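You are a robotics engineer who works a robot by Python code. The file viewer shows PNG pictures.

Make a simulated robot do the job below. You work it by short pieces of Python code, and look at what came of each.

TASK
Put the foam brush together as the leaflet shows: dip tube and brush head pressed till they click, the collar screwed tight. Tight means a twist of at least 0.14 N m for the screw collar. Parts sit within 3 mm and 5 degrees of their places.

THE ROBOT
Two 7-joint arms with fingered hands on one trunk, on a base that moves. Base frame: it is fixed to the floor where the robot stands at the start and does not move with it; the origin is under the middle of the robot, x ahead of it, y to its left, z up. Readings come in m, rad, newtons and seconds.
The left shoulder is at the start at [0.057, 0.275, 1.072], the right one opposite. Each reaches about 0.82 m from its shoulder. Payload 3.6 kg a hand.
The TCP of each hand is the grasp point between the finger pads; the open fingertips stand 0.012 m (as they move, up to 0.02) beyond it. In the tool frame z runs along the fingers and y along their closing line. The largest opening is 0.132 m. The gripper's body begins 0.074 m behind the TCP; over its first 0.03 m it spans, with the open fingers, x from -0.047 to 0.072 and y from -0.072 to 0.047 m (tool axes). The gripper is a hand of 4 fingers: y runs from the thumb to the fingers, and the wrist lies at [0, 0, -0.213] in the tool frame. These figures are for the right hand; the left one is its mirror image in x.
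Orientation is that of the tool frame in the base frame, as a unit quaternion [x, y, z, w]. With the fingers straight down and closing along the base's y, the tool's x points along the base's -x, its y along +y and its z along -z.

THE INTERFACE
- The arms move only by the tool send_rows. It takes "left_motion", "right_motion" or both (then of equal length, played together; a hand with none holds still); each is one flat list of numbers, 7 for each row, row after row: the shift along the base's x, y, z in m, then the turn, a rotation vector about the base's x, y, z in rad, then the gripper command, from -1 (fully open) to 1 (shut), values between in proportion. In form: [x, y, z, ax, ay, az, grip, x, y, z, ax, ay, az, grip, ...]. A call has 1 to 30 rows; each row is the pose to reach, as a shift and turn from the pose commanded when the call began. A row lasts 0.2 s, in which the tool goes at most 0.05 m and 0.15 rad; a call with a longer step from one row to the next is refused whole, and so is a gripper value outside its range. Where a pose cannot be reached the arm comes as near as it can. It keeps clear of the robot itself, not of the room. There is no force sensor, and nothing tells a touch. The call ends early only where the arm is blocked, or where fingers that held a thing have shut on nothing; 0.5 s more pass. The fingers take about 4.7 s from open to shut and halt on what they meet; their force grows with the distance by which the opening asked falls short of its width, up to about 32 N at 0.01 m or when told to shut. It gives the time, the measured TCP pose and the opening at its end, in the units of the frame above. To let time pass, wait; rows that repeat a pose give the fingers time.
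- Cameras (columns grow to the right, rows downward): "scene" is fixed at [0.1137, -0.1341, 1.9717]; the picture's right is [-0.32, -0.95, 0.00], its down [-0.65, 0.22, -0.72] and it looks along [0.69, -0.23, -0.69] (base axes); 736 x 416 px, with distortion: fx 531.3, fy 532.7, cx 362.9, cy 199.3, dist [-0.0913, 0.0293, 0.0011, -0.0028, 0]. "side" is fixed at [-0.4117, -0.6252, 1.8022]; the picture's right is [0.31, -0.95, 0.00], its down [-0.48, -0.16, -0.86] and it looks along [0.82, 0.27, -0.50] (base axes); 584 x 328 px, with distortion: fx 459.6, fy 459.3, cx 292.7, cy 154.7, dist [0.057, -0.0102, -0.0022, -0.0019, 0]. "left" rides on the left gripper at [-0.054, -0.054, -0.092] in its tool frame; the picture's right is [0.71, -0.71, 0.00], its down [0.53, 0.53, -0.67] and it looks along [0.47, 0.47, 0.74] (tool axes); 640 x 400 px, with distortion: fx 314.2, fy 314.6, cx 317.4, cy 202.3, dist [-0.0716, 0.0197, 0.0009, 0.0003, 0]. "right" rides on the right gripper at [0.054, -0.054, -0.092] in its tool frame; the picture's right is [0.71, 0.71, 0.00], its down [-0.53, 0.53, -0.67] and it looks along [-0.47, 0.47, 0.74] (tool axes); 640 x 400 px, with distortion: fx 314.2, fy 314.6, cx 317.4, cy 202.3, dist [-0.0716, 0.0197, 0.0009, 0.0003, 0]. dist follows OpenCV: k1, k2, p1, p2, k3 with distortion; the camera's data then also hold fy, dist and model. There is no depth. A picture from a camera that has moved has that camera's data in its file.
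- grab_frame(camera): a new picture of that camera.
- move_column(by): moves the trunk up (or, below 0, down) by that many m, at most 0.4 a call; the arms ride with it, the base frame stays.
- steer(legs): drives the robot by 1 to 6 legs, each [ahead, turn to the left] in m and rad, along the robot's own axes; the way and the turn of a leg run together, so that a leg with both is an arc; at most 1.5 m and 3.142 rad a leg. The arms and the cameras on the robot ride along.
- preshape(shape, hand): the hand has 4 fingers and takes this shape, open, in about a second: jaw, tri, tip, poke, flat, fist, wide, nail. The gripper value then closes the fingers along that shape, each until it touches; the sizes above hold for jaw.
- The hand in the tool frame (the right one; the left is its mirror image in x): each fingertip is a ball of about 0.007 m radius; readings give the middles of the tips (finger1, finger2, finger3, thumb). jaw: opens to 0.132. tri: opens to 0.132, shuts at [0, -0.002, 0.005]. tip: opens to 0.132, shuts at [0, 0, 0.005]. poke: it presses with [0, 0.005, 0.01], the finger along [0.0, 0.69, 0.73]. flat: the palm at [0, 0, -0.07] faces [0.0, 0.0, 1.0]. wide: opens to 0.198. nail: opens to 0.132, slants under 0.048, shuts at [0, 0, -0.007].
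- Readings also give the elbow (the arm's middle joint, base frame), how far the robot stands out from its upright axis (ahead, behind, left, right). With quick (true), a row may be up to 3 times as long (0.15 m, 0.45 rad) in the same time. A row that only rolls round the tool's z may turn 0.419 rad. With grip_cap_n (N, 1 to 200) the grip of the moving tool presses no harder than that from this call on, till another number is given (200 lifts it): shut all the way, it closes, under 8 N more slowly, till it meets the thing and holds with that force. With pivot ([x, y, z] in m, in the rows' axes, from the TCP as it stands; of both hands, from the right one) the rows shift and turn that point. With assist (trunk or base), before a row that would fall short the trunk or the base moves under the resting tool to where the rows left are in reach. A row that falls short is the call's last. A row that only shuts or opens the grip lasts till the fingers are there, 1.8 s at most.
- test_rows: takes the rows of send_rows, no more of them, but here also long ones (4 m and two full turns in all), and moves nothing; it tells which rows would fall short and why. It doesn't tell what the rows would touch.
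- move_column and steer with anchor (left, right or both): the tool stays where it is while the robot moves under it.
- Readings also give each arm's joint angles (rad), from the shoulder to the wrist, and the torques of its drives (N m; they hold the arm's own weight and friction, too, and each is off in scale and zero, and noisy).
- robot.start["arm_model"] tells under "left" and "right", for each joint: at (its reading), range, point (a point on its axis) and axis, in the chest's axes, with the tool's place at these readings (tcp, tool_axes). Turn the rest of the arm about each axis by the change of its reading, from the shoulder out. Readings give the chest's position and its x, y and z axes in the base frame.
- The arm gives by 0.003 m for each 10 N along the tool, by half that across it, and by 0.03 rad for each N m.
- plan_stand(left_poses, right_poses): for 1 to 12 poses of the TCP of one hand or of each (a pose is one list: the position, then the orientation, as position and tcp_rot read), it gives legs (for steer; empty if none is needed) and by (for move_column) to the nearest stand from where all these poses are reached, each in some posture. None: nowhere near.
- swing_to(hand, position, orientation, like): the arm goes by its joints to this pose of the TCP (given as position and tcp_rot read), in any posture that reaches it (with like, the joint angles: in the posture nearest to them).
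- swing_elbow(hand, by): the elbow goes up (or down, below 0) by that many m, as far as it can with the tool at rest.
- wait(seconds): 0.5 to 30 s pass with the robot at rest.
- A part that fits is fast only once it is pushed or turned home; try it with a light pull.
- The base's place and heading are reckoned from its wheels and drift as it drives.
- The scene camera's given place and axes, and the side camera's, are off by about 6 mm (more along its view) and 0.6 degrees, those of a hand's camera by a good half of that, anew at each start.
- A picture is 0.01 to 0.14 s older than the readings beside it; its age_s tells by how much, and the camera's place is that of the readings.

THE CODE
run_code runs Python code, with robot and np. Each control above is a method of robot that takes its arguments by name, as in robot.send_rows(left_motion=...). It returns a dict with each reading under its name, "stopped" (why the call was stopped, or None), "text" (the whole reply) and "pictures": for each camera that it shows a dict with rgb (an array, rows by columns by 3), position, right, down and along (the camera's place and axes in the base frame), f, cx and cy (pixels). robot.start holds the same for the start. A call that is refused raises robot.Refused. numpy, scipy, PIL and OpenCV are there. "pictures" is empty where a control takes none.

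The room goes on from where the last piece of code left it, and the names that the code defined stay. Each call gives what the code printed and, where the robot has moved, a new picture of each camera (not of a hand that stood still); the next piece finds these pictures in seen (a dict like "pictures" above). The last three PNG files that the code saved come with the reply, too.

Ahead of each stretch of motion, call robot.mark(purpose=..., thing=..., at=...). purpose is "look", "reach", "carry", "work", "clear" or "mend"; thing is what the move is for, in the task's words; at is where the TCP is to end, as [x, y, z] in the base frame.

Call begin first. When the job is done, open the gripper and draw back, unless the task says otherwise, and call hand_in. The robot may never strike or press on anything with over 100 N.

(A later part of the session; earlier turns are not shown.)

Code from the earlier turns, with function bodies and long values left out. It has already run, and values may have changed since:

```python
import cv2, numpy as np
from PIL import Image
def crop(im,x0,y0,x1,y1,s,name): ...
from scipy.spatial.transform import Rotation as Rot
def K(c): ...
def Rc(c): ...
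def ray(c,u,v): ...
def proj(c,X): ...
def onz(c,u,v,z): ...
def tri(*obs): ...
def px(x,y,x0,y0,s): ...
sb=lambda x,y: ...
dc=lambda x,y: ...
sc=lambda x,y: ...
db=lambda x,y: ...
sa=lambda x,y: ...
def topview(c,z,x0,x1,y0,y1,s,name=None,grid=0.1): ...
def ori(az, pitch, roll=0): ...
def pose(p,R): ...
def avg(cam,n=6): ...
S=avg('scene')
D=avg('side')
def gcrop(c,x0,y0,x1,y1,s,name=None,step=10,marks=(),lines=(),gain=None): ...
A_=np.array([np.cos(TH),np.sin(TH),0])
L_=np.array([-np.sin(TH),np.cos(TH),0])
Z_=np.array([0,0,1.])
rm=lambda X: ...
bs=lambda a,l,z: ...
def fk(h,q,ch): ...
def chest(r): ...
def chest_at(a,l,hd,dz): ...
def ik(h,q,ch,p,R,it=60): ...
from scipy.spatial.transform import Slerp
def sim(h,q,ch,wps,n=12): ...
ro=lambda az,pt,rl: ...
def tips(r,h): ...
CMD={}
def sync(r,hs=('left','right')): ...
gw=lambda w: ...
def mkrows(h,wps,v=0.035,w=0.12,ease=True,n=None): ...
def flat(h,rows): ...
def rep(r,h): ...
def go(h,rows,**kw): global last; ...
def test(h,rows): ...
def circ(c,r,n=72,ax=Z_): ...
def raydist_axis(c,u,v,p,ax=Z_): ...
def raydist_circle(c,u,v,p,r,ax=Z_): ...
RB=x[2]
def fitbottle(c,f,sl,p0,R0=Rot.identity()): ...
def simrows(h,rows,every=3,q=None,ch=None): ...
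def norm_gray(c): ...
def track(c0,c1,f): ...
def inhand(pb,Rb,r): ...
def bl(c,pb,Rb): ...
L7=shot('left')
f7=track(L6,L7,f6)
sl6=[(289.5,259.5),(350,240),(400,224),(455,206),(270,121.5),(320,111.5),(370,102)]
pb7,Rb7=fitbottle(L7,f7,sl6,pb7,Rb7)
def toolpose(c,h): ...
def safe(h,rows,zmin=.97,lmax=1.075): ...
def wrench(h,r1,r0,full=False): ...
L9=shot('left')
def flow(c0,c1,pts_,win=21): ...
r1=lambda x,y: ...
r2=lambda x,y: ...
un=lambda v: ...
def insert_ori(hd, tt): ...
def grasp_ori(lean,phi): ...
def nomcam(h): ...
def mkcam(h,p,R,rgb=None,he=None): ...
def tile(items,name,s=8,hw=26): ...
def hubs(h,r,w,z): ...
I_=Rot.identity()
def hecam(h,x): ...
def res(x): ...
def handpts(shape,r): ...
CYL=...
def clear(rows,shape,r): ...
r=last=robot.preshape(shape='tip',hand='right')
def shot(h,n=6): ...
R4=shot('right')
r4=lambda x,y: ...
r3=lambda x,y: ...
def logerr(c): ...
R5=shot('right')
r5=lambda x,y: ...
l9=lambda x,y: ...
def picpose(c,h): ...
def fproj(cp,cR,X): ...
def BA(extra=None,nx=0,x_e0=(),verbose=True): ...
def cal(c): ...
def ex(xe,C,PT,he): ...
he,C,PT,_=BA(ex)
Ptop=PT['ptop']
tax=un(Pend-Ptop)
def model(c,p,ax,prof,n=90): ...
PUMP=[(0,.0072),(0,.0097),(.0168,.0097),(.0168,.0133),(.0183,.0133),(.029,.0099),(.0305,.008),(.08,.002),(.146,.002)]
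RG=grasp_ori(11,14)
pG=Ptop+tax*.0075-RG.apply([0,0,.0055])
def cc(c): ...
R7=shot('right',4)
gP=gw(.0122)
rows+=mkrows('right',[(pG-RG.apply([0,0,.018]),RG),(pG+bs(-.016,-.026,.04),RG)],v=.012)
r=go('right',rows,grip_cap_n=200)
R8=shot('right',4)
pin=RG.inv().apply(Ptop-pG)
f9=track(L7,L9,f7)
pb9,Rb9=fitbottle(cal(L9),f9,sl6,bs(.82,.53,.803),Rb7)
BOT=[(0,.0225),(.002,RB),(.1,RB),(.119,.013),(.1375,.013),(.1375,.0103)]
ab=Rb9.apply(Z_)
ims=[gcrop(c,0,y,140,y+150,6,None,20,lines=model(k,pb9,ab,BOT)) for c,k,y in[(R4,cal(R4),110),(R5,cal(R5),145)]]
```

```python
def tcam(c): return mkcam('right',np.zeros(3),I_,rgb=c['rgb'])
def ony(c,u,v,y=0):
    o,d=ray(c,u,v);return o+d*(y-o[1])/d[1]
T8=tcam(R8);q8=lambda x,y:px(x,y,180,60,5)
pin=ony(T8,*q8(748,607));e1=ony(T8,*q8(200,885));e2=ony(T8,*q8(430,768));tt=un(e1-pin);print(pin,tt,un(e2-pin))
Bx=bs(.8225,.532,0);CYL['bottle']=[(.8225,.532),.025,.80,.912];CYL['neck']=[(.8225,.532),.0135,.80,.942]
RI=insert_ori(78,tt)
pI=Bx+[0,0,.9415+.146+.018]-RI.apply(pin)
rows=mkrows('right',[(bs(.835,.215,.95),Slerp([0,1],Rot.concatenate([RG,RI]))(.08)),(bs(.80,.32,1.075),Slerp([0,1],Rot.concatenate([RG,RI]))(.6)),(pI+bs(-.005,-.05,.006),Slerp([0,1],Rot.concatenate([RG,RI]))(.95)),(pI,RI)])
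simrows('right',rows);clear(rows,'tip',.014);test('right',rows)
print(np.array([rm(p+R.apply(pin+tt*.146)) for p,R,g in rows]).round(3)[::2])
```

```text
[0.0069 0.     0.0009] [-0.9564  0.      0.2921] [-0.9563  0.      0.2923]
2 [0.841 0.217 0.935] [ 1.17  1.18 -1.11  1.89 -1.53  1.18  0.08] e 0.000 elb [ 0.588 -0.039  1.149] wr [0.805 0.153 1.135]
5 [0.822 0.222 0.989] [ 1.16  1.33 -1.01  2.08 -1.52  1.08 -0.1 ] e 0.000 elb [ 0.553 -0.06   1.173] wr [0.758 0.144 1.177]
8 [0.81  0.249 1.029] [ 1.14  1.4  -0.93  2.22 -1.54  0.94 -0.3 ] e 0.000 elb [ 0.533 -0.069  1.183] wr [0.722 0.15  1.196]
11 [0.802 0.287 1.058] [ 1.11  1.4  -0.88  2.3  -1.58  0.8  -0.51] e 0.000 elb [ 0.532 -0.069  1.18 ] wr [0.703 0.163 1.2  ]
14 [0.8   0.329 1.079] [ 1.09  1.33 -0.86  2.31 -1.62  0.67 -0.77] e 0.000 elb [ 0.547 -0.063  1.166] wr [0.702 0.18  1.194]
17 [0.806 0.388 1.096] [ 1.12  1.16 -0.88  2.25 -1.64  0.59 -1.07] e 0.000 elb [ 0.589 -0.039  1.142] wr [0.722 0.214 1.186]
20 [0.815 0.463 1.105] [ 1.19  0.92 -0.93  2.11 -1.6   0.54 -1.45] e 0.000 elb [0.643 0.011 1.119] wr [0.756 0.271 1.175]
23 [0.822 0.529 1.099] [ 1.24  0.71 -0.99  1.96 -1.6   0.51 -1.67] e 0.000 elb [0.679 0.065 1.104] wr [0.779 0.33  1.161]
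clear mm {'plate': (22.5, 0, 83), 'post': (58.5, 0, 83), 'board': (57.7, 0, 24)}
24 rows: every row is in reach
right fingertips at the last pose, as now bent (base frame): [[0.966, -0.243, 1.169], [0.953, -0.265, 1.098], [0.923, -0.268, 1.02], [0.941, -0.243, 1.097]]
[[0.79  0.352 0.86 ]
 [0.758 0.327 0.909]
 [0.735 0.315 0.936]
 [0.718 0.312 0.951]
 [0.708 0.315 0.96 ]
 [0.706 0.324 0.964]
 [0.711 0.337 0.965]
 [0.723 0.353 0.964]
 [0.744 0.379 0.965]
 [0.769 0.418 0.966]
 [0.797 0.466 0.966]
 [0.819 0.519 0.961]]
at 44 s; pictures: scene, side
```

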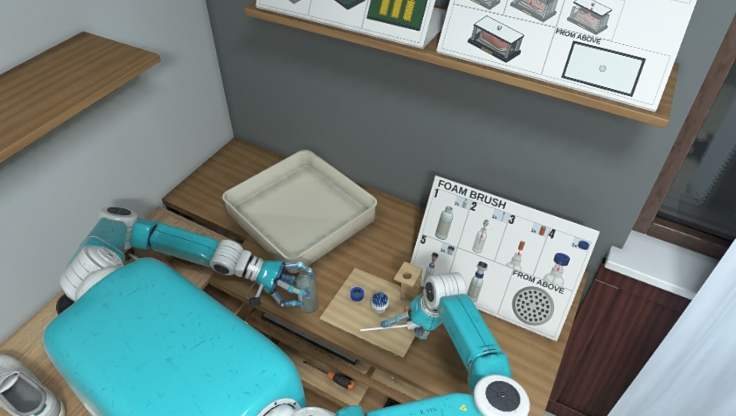

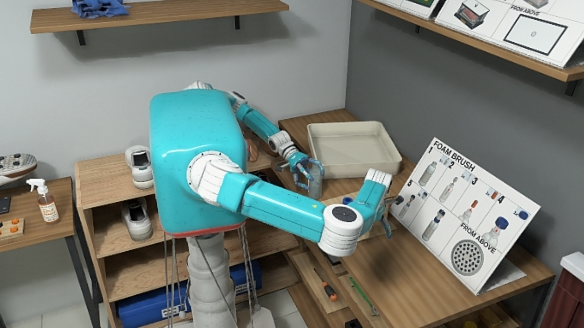

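```python
r=go('right',rows);print(r['right_fingertips'])
R9=shot('right');logerr(R9);L10=shot('left');S4=avg('scene');D4=avg('side')
BOT=[(0,.023),(.002,.025),(.103,.025),(.1225,.0133),(.1413,.0133),(.1413,.0103)];Bb=Bx+[0,0,.8002]
def pm(c,k): 
    p,R=k;return model(c,p+R.apply(pin),R.apply(tt),PUMP)
gcrop(R9,120,120,400,340,5,'a.png',20,lines=pm(cc(R9),R9['cmd'])+model(cc(R9),Bb,Z_,BOT))
LC=cal(L9)
a=gcrop(L10,0,130,130,330,5,None,20,lines=pm(LC,R9['cmd'])+model(LC,Bb,Z_,BOT))
b=gcrop(S4,270,220,350,320,10,None,10);c=gcrop(D4,290,120,350,203,12,None,10)
Image.fromarray(np.hstack([a[:996],b[:996],c])).save('b.png')
```

```text
right t 49.8 stop None pos [0.8209 0.5288 1.0999] err mm [-1.  -0.4  0.7] rot err [ 0.01  0.25 -0.12] w 0.0159 
   q [1.244, 0.712, -0.998, 1.967, -1.604, 0.504, -1.656] elbow [0.68  0.061 1.107] chest [0.409 0.501 1.147]
  !! ["right joints allow a turn about the tool's z of: [4.712, -1.222]"]
[[0.0751, 0.0007, 0.0038], [0.0004, 0.0131, 0.0052], [-0.0832, 0.0006, 0.0009], [-0.0005, -0.0136, 0.0041]]
pic [-1.1  0.9  1. ] [0.07 0.2  0.12] read [-1.  -0.4  0.7] fk [-1.9  1.1  1.7]
at 50 s; pictures: scene, right, side, a.png
```

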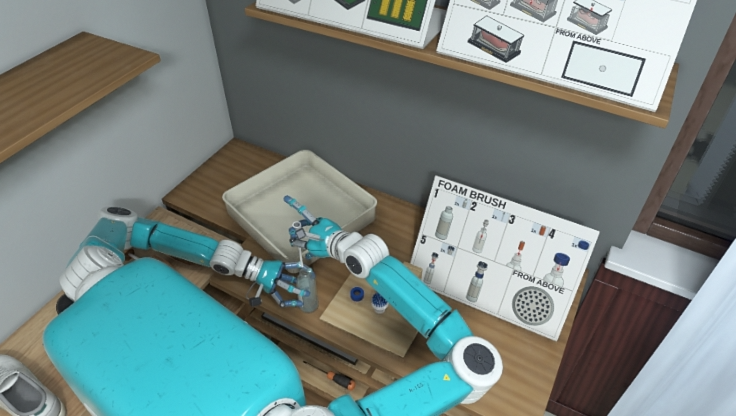

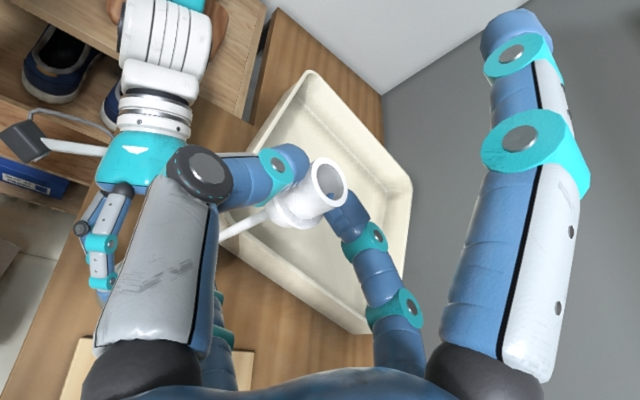

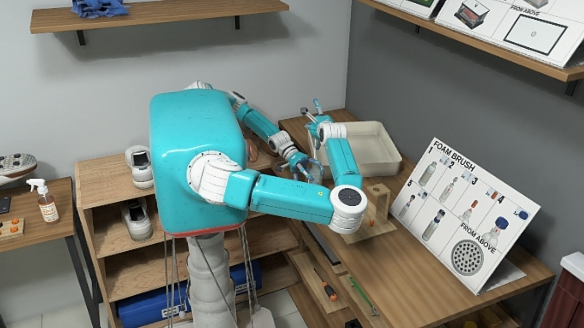

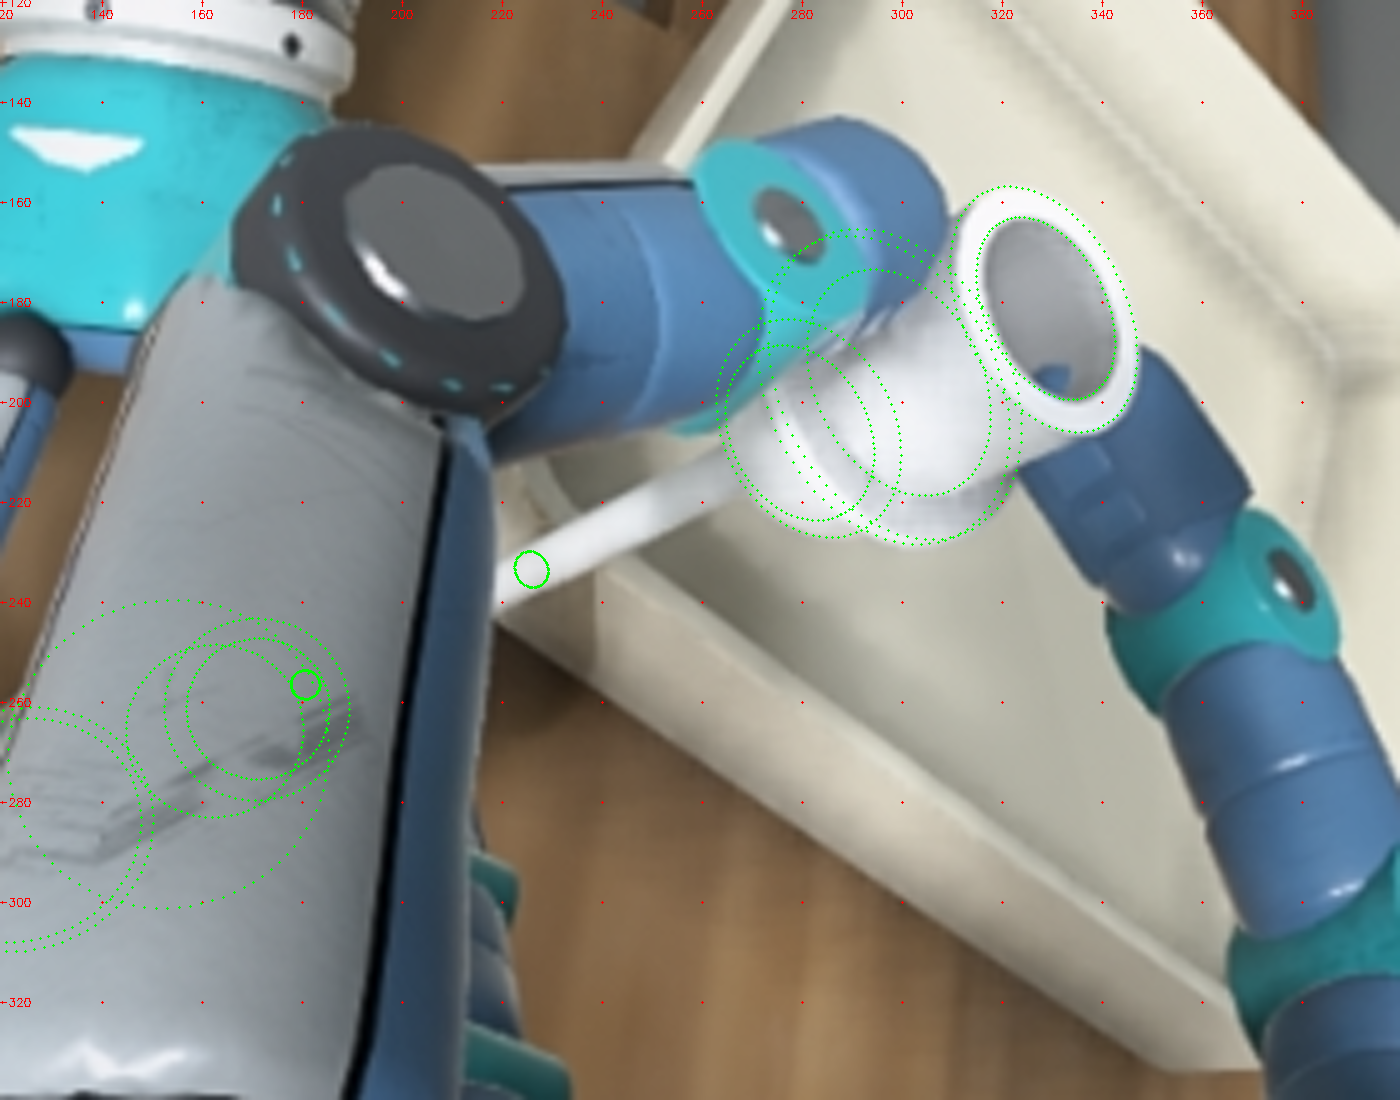

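```python
gcrop(L10,0,130,130,330,5,'a.png',20,lines=pm(LC,R9['cmd'])+model(LC,Bb,Z_,BOT))
gcrop(S4,275,225,345,315,12,'b.png',10);gcrop(D4,290,110,350,203,11,'c.png',10);
```

```text
at 50 s; pictures: a.png, b.png, c.png
```

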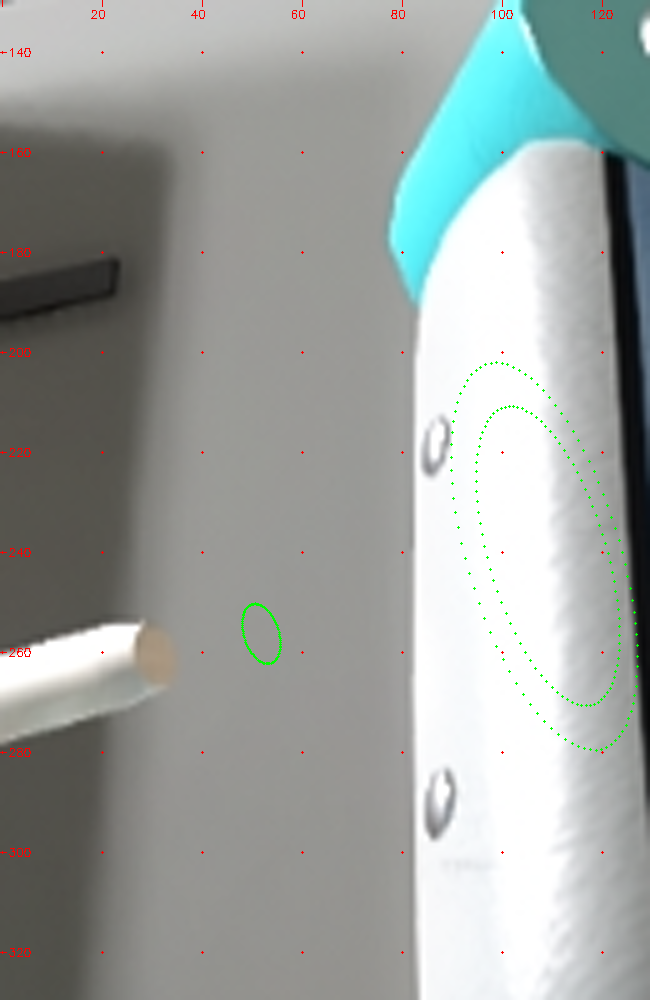

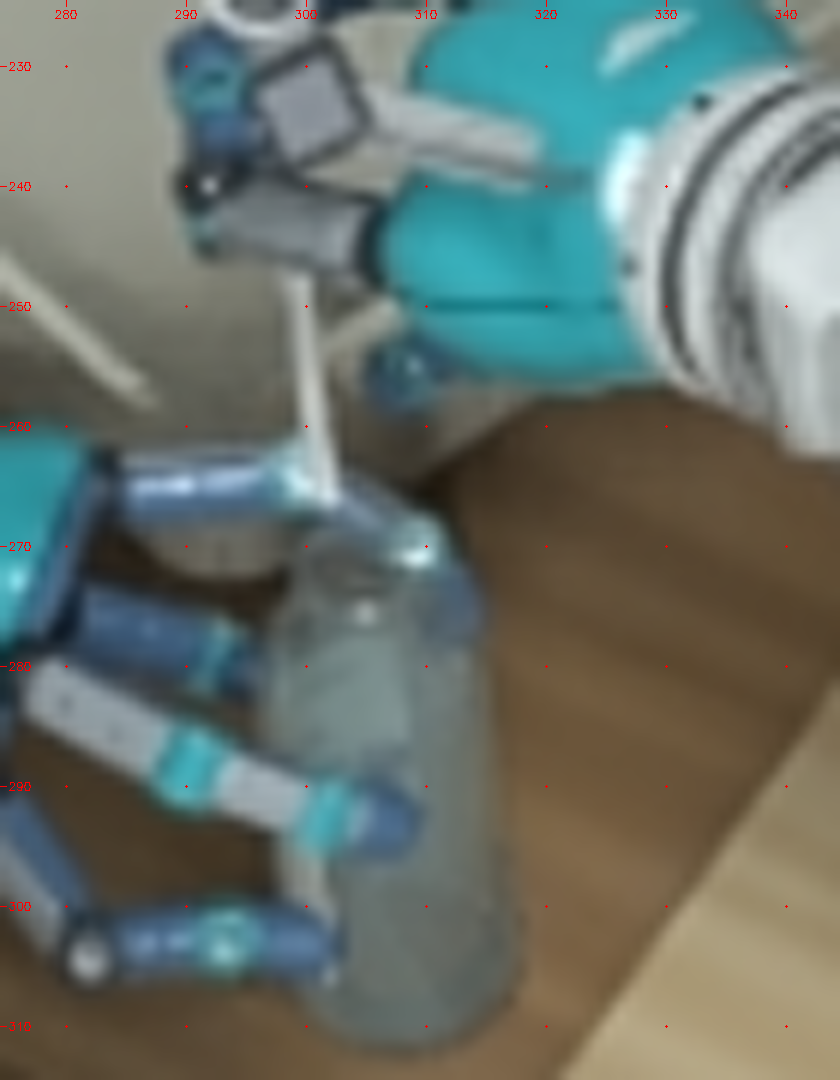

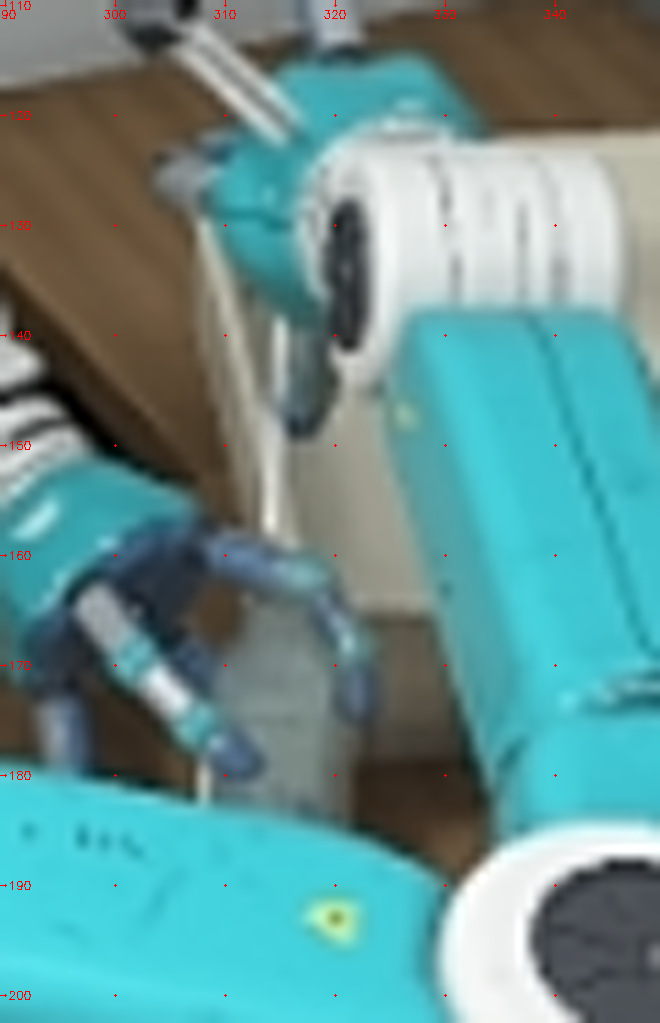

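```python
p,R=R9['cmd'];E=p+R.apply(pin+tt*.146);M_=Bb+[0,0,.1413]
for c in(S4,D4):print(proj(c,[E,M_,Bb,p+R.apply(pin+tt*.08)]))
print('scene offs',[(k,(np.array(uv)-proj(S,PT[k])[0]).round(1)) for k,uv in[('bnl',sb(75,588)[1:]),('bfl',sb(360,180)[1:]),('hole',sb(777,244)[1:]),('tend',sb(359,677)[1:]),('pnl',sb(668,274)[1:]),('otop',sb(776,498)[1:])]])
print('side offs',[(k,(np.array(uv)-proj(D,PT[k])[0]).round(1)) for k,uv in[('bfl',dc(195,305)[1:]),('hole',dc(282,297)[1:]),('pnl',dc(234,286)[1:])]])
o,d=ray(LC,30,260.5)
for z in(.96,.962,.964,.966,.968):print(rm(o+d*(z-o[2])/d[2]))
Image.fromarray(np.hstack([gcrop(S4,290,250,320,285,28,None,5,gain=(50,190)),gcrop(D4,300,145,330,180,28,None,5,gain=(60,210))])).save('a.png')
```

```text
[[301.0974 265.7175]
 [301.6904 270.3681]
 [305.9924 303.9365]
 [298.8265 247.8561]]
[[312.2237 160.1381]
 [312.1152 164.4411]
 [311.3052 196.6425]
 [312.6321 143.9398]]
scene offs [('bnl', array([2.3, 0.8])), ('bfl', array([2.4, 0.6])), ('hole', array([2.4, 0.7])), ('tend', array([2.3, 0.8])), ('pnl', array([1.8, 2.2])), ('otop', array([2.2, 0.7]))]
side offs [('bfl', array([ 2.6, -0.5])), ('hole', array([ 2.9, -0.7])), ('pnl', array([ 3. , -0.5]))]
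[0.8133 0.537  0.96  ]
[0.8164 0.5351 0.962 ]
[0.8195 0.5332 0.964 ]
[0.8225 0.5314 0.966 ]
[0.8256 0.5295 0.968 ]
at 50 s; pictures: a.png
```

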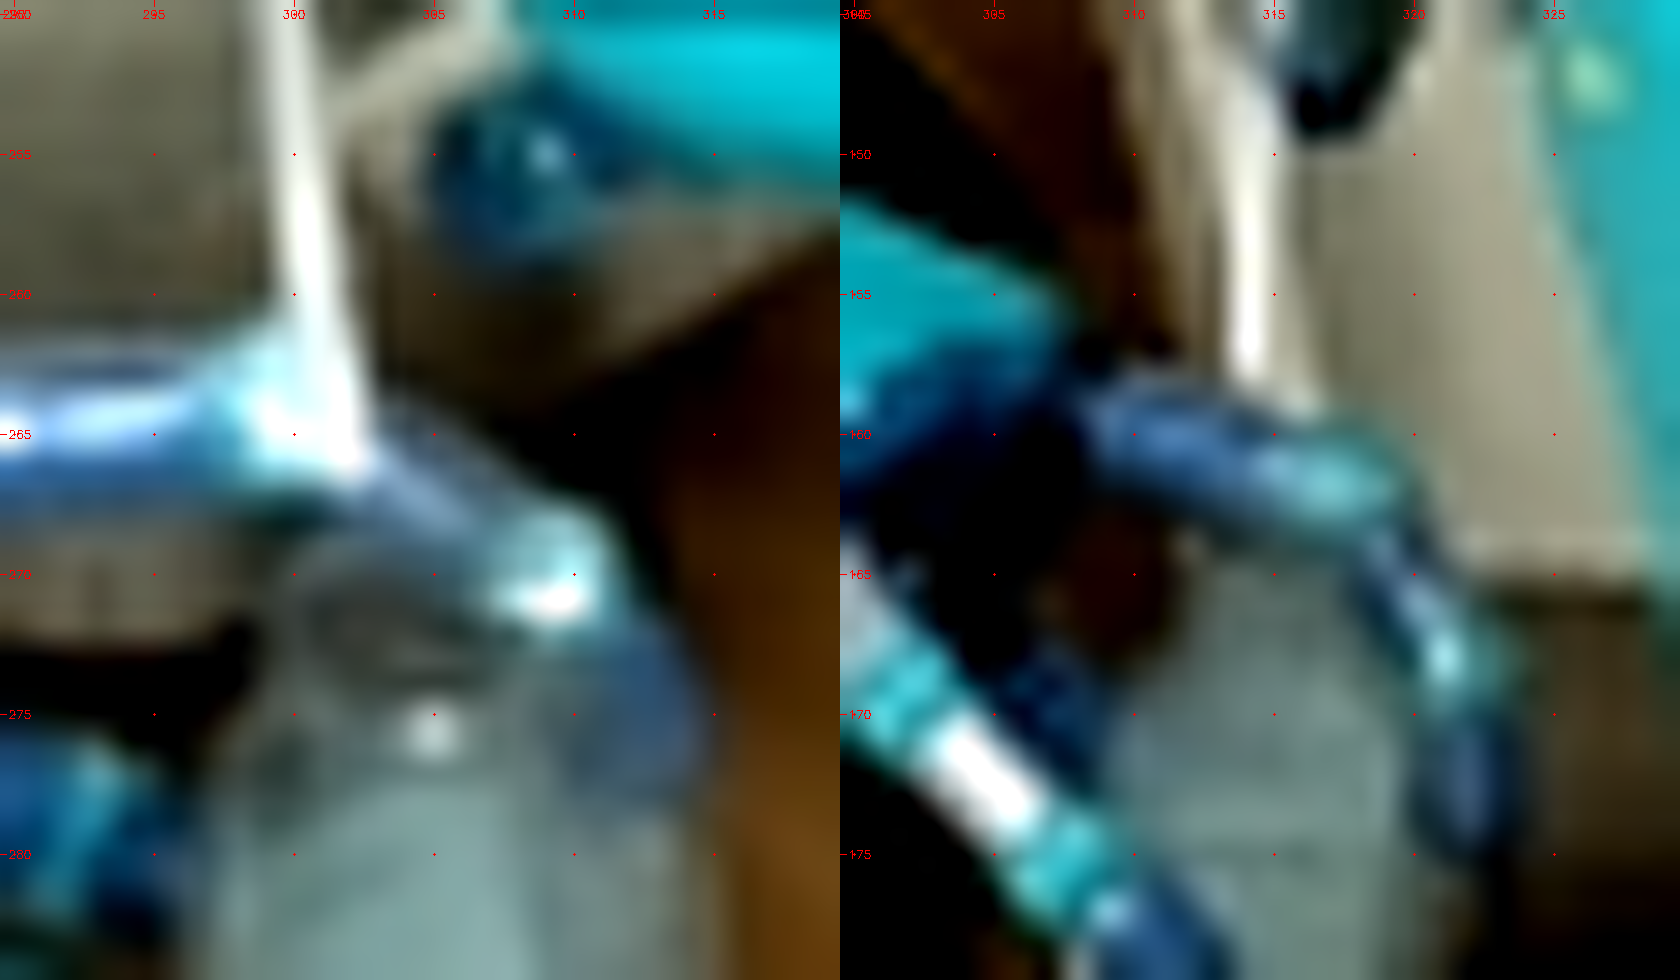

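```python
gpt=pin+tt*.0072   # pinch point in the tool frame
def ttof(psi): return np.array([-np.cos(np.radians(psi)),0,np.sin(np.radians(psi))])
def ipose(zp,psi,da=0,dl=0,hd=78):
    R=insert_ori(hd,ttof(psi));return (Bx+bs(da,dl,zp)-R.apply(gpt),R)
z0=(CMD['right'][0]+CMD['right'][1].apply(gpt))[2];print(z0)
rows=mkrows('right',[ipose(z0-.018,17,.002,-.001),ipose(z0-.036,18,.002,-.001),ipose(z0-.044,30,.001,0),ipose(z0-.062,25.5,.001,0)],v=.012,w=.06)
r0=last;r=go('right',rows);wrench('right',r,r0);print(r['right_fingertips'])
R10=shot('right');logerr(R10);L11=shot('left')
gcrop(R10,120,120,400,340,5,'a.png',20,lines=pm(cc(R10),R10['cmd'])+model(cc(R10),Bb,Z_,BOT))
gcrop(L11,0,130,330,330,4,'b.png',20,lines=model(LC,Bb,Z_,BOT)+[proj(LC,Bb+np.outer(np.linspace(.05,.18,60),Z_))]);
```

```text
1.0983
right t 52.5 stop None pos [0.8243 0.5293 1.0372] err mm [ 1.4 -0.1 -0.4] rot err [-0.02  0.06 -0.09] w 0.0159 
   q [1.237, 0.684, -1.091, 1.93, -1.667, 0.572, -1.655] elbow [0.684 0.072 1.099] chest [0.409 0.501 1.147]
  !! ["right joints allow a turn about the tool's z of: [5.061, -1.222]"]
   dtau [ 0.45 -1.08 -0.3   0.19  0.14  0.12 -0.05] F on hand [ 0.6 -1.5  0.8] 
[[0.0751, 0.0007, 0.0038], [0.0004, 0.0131, 0.0052], [-0.0832, 0.0006, 0.0009], [-0.0005, -0.0136, 0.0041]]
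pic [0.2 0.6 0.9] [ 0.11  0.11 -0.04] read [ 1.4 -0.1 -0.4] fk [-0.9  0.4  0. ]
at 52 s; pictures: scene, right, side, a.png, b.png
```

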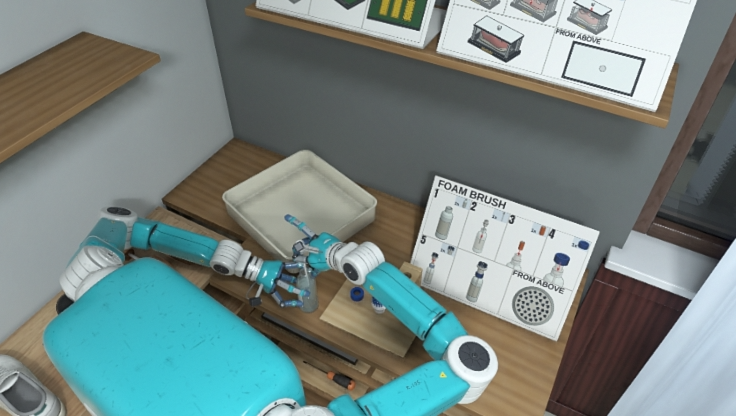

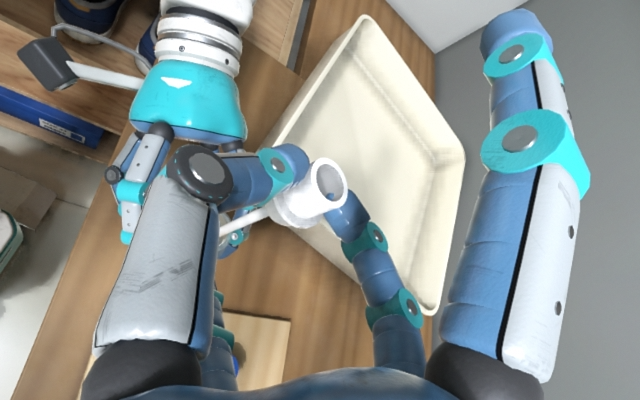

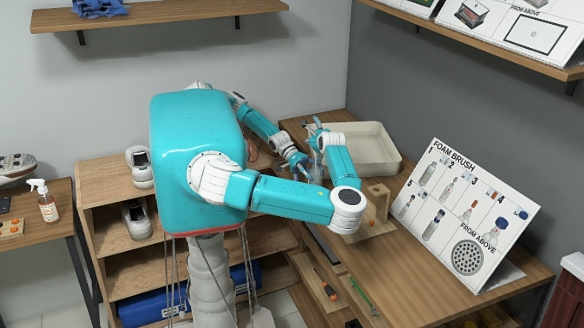

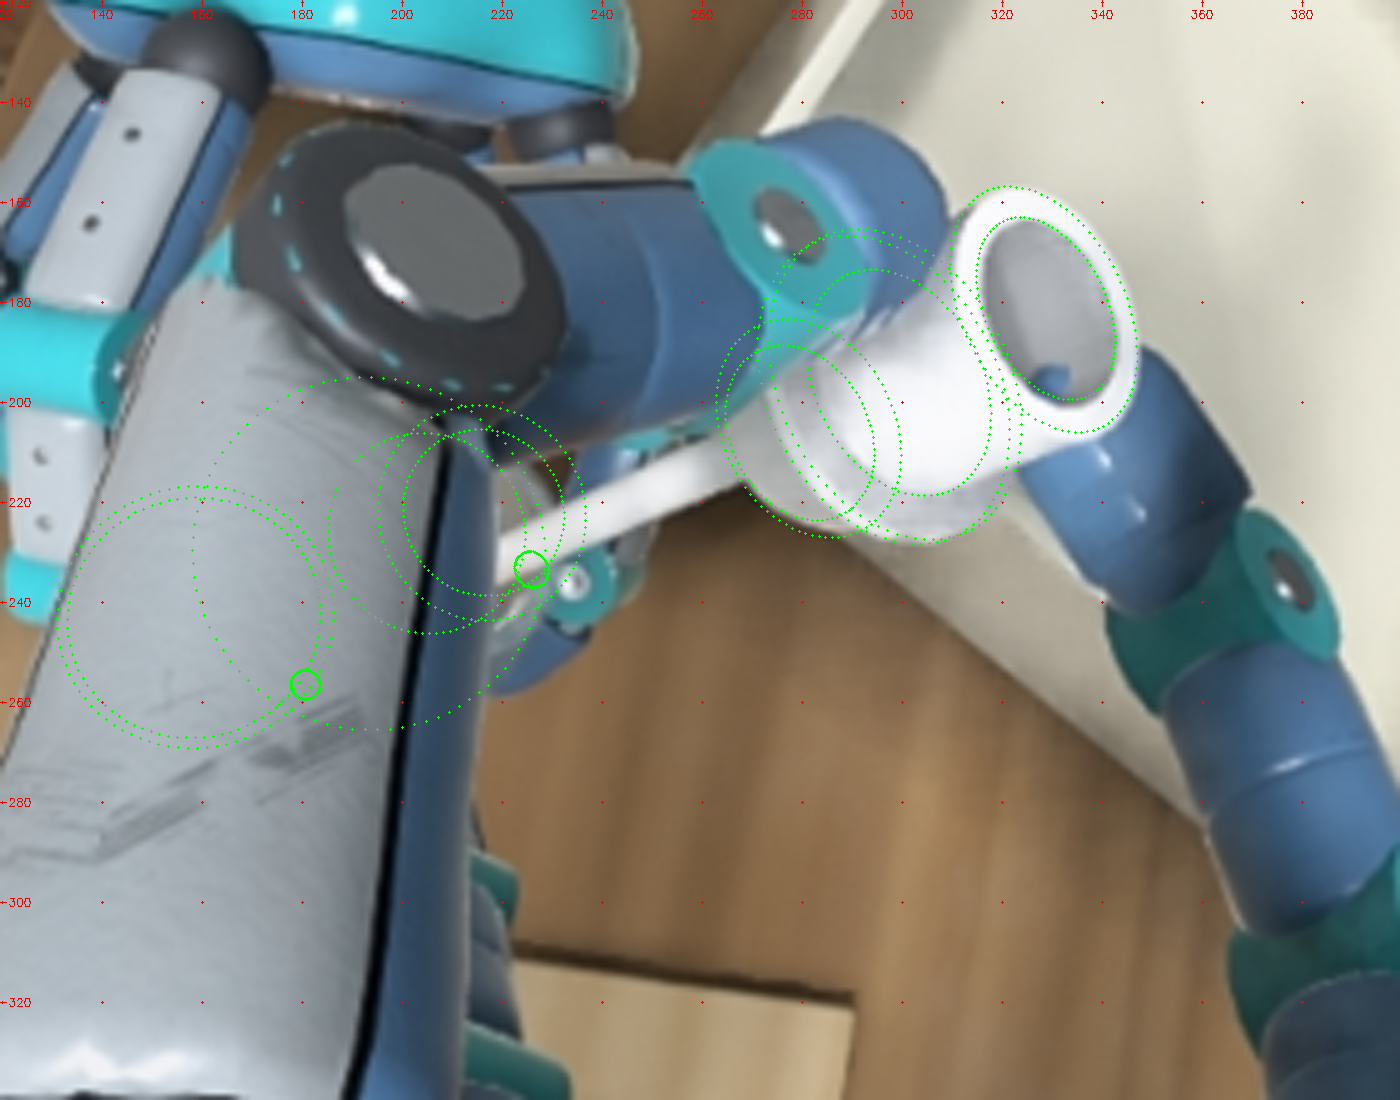

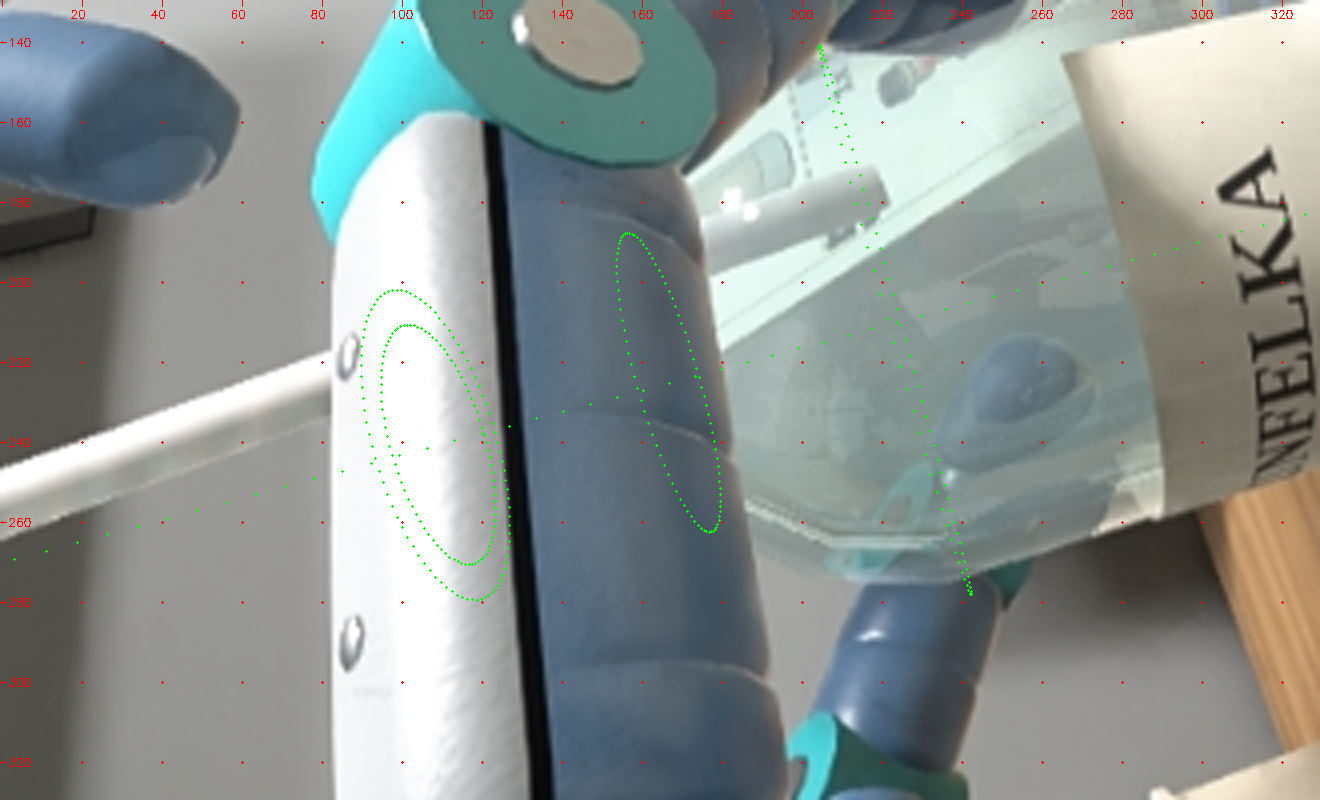

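```python
def onplane(c,u,v,p,n):
    o,d=ray(c,u,v);return o+d*((p-o)@n)/(d@n)
hw=np.cos(np.radians(78))*A_+np.sin(np.radians(78))*L_;yn=np.cross(hw,Z_)
def lo(u,v,c=None):
    X=onplane(c or LC,u,v,Bx,yn);return round(float((X-Bx)@hw*1e3),1),round(float(X[2]),4)
ql=lambda x,y:px(x,y,0,130,4)
for k,xy in[('finger in',(145,209)),('finger tip',(240,115)),('finger',(215,180)),('finger out',(20,10)),('tube',(2,503)),('tube',(328,384)),('tube',(710,245)),('tube end',(880,192)),('bottle',(960,582)),('bottle',(1160,521)),('bottle',(1315,473))]: print(k,lo(*ql(*xy)))
for uv in sl6: print(np.array(raydist_axis(LC,*uv,Bx)))
T10=tcam(R10);q=lambda x,y:px(x,y,120,120,5)
pin2=ony(T10,*q(1049,313));e1=ony(T10,*q(505,560));print(pin2,un(e1-pin2),np.degrees(np.arcsin(un(e1-pin2)[2])))
print(flow(L9,L11,[(418,35),(258,70),(290,328),(210,33),(370,200),(315,195),(266,143)]))
```

```text
finger in (-27.9, 0.9623)
finger tip (-35.1, 0.9541)
finger (-29.1, 0.9566)
finger out (-50.7, 0.9712)
tube (-4.8, 0.9742)
tube (-7.8, 0.9496)
tube (-11.6, 0.9171)
tube end (-12.7, 0.9015)
bottle (23.9, 0.9037)
bottle (24.1, 0.886)
bottle (24.3, 0.8712)
[0.0238 0.8856]
[0.0238 0.8613]
[0.0239 0.8391]
[0.0239 0.8113]
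[-0.0269  0.8797]
[-0.027   0.8605]
[-0.027   0.8395]
[0.007  0.     0.0001] [-0.9399  0.      0.3414] 19.96346137406341
[[ 0.1443  0.4967]
 [ 0.634  -0.0071]
 [ 0.0305 -0.0085]
 [ 0.4713  0.11  ]
 [-0.2753 -0.5475]
 [-0.3329 -0.6428]
 [ 0.2095 -0.2122]]
at 52 s; pictures: none, as the robot has not moved
```

```python
Bx=Bx-hw*.0015
def ipose(zp,psi,df=0,ds=0,hd=78):
    R=insert_ori(hd,ttof(psi));return (Bx+hw*df+yn*ds+[0,0,zp]-R.apply(gpt),R)
rows=mkrows('right',[ipose(z0-.066,34,-.001,.001),ipose(z0-.085,29.5,-.001,.001)],v=.01,w=.045)
r0=last;r=go('right',rows,grip_cap_n=4);print(r['right_fingertips'])
R11=shot('right');L12=shot('left');Bb=Bx+[0,0,.8002]
gcrop(R11,120,120,400,340,5,'a.png',20,lines=pm(cc(R11),R11['cmd'])+model(cc(R11),Bb,Z_,BOT[-2:]))
gcrop(L12,0,100,330,330,4,'b.png',20,lines=model(LC,Bb,Z_,BOT)+[proj(LC,Bb+np.outer(np.linspace(.05,.18,60),Z_))]);
```

```text
right t 54.6 stop None pos [0.8217 0.527  1.0138] err mm [-0.8  0.2 -1. ] rot err [-0.25 -0.06 -0.03] w 0.016 
   q [1.244, 0.675, -1.129, 1.922, -1.7, 0.613, -1.634] elbow [0.685 0.074 1.1  ] chest [0.409 0.501 1.147]
  !! ["right joints allow a turn about the tool's z of: [5.061, -1.396]"]
[[0.0804, 0.0004, 0.0011], [0.0004, 0.0153, 0.005], [-0.0838, 0.0005, 0.0003], [-0.0003, -0.014, 0.005]]
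at 55 s; pictures: scene, right, side, a.png, b.png
```

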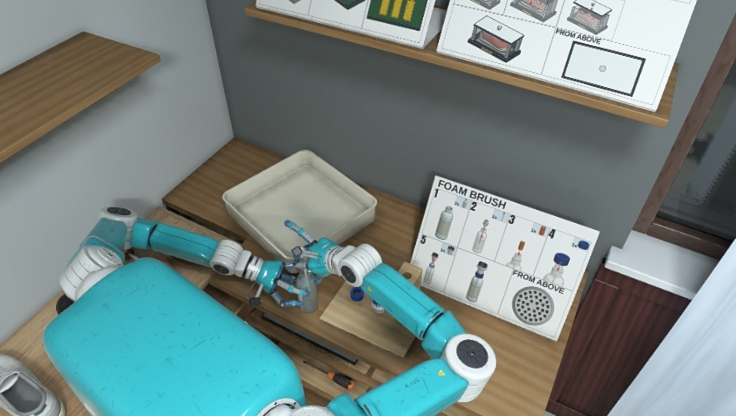

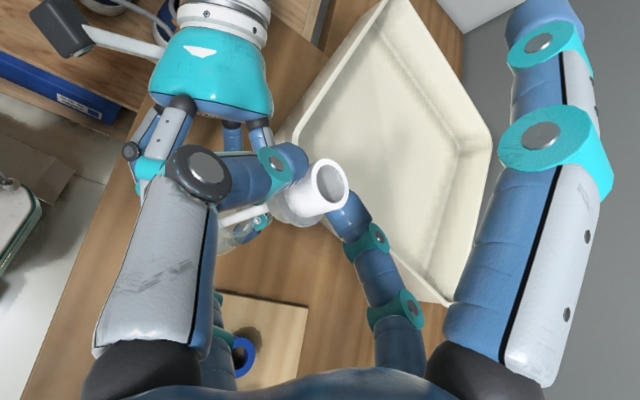

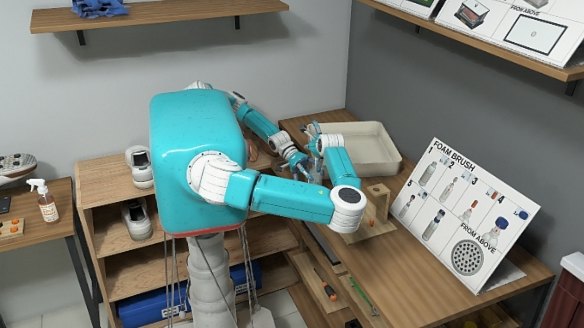

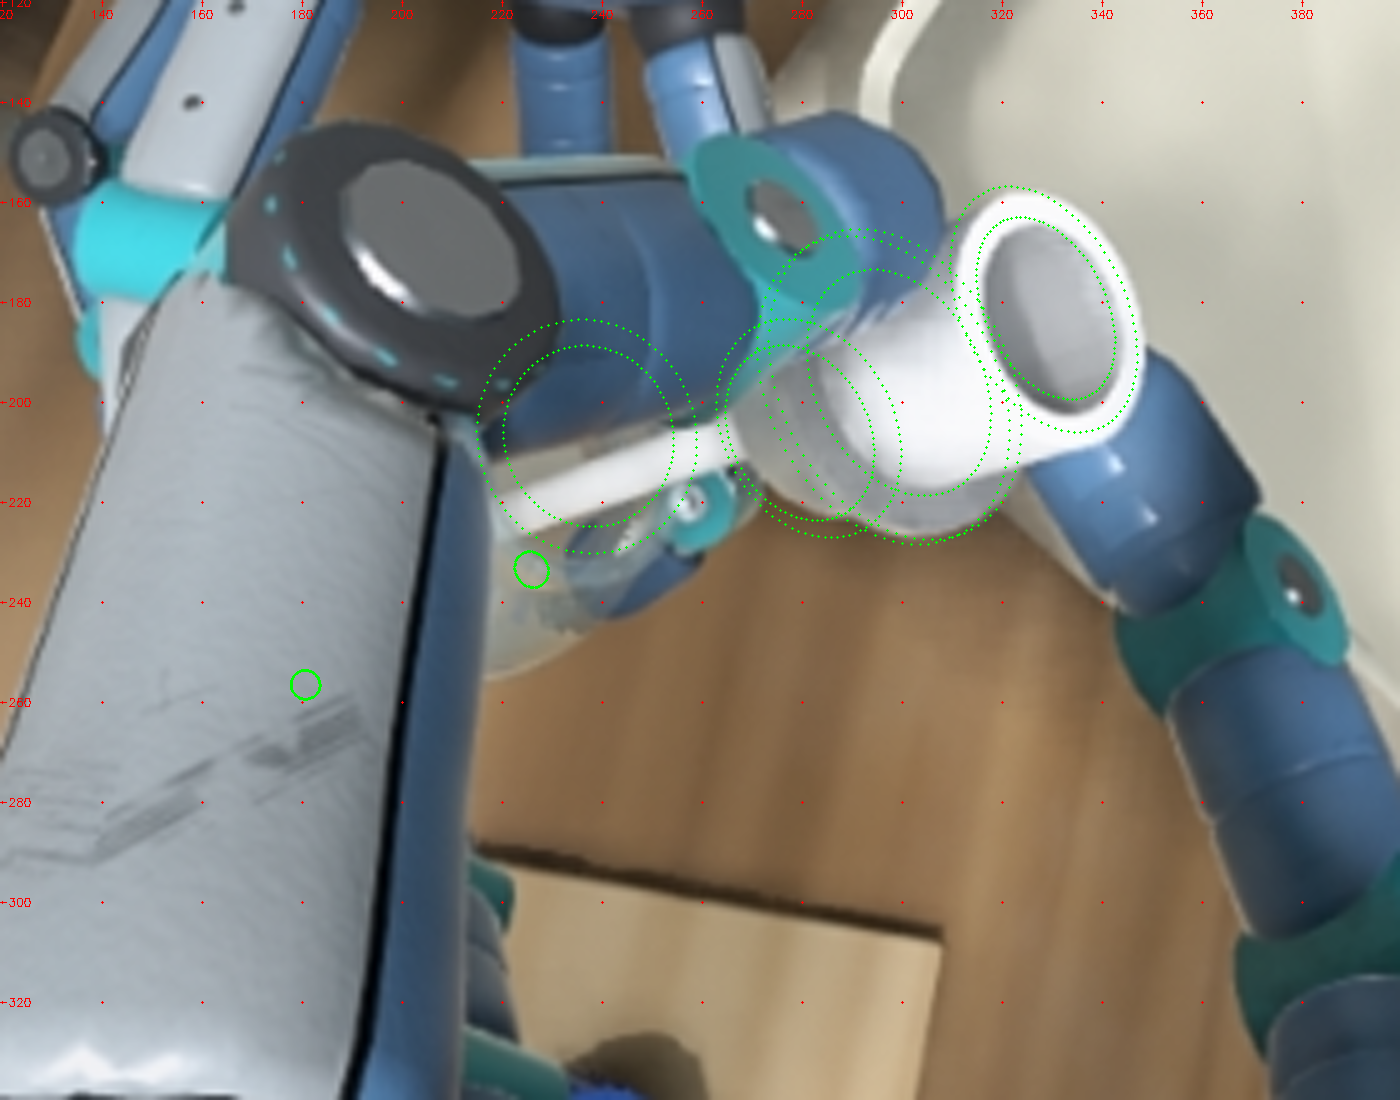

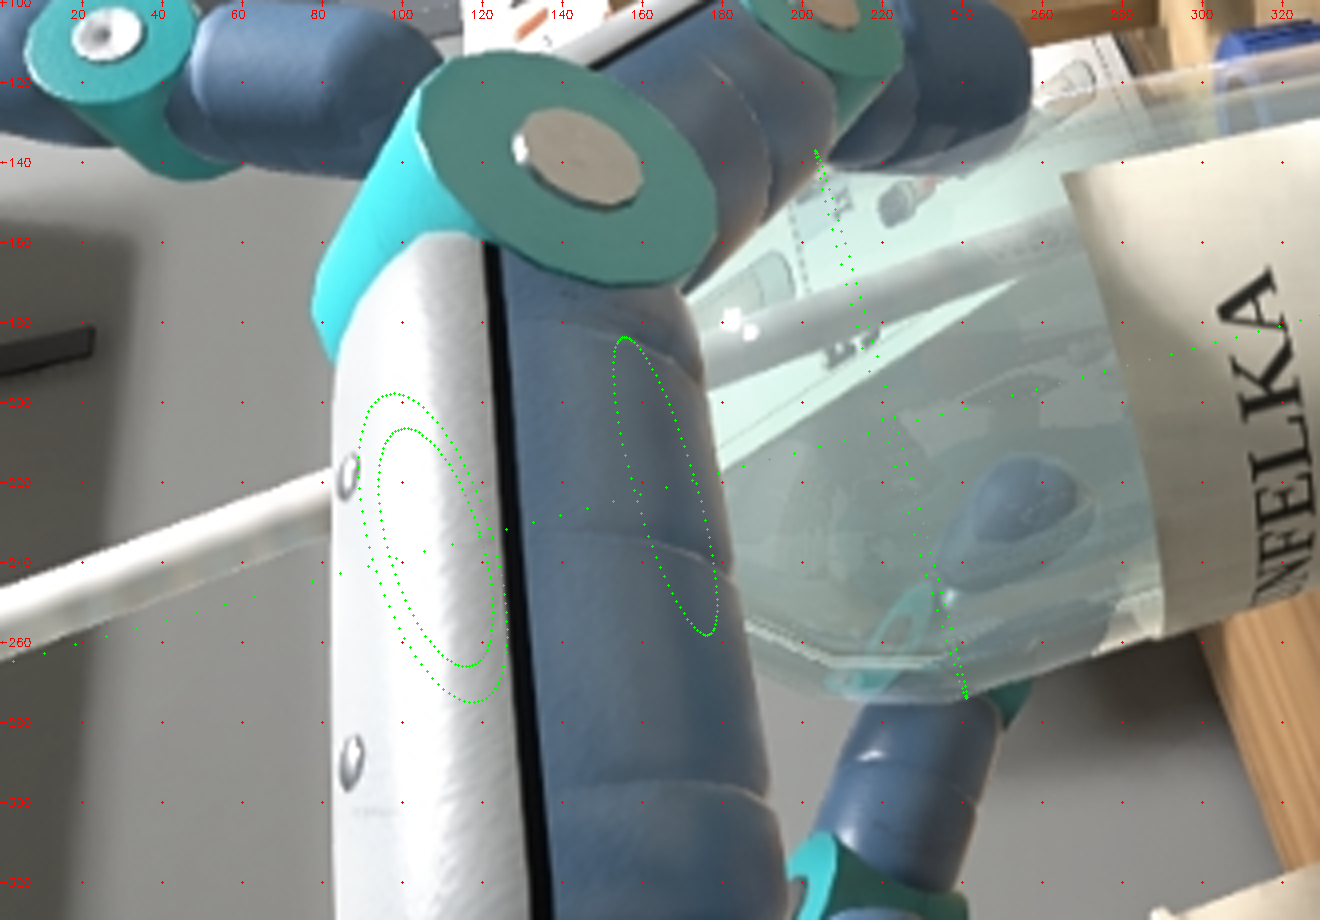

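```python
ql=lambda x,y:px(x,y,0,100,4)
for k,xy in[('finger in',(362,177)),('tube',(2,622)),('tube',(328,499)),('tube',(712,357)),('tube',(1065,235))]: print(k,lo(*ql(*xy)))
def plane(c,a,b):
    o,d1=ray(c,*a);_,d2=ray(c,*b);return o,un(np.cross(d1,d2))
def line2(pl1,pl2,z):
    return np.linalg.solve(np.array([pl1[1],pl2[1],Z_]),[pl1[0]@pl1[1],pl2[0]@pl2[1],z])
loc=lambda X:np.array([(X-Bx)@hw*1e3,(X-Bx)@yn*1e3,X[2]*1e3]).round(1)
pl1=plane(LC,ql(2,622),ql(712,357));pl2=plane(cc(R11),q(1051,319),q(505,515))
for z in(1.02,.99,.94,.9):print(loc(line2(pl1,pl2,z)))
print('top',loc(onplane(cc(R11),*q(1051,319),*pl1)),'tcp',loc(R11['cmd'][0]))
gcrop(R11,205,190,285,265,14,'a.png',10,gain=(90,190),lines=model(cc(R11),Bb,Z_,BOT[2:]));
```

```text
finger in (-36.9, 0.9435)
tube (-3.4, 0.9742)
tube (-6.7, 0.9495)
tube (-10.8, 0.9168)
tube (-14.6, 0.8828)
[   1.2    2.8 1020. ]
[ -2.2   1.8 990. ]
[ -7.9   0.2 940. ]
[-12.5  -1.1 900. ]
top [   1.     2.7 1018.6] tcp [  -3.6    1.  1014.8]
at 55 s; pictures: a.png
```

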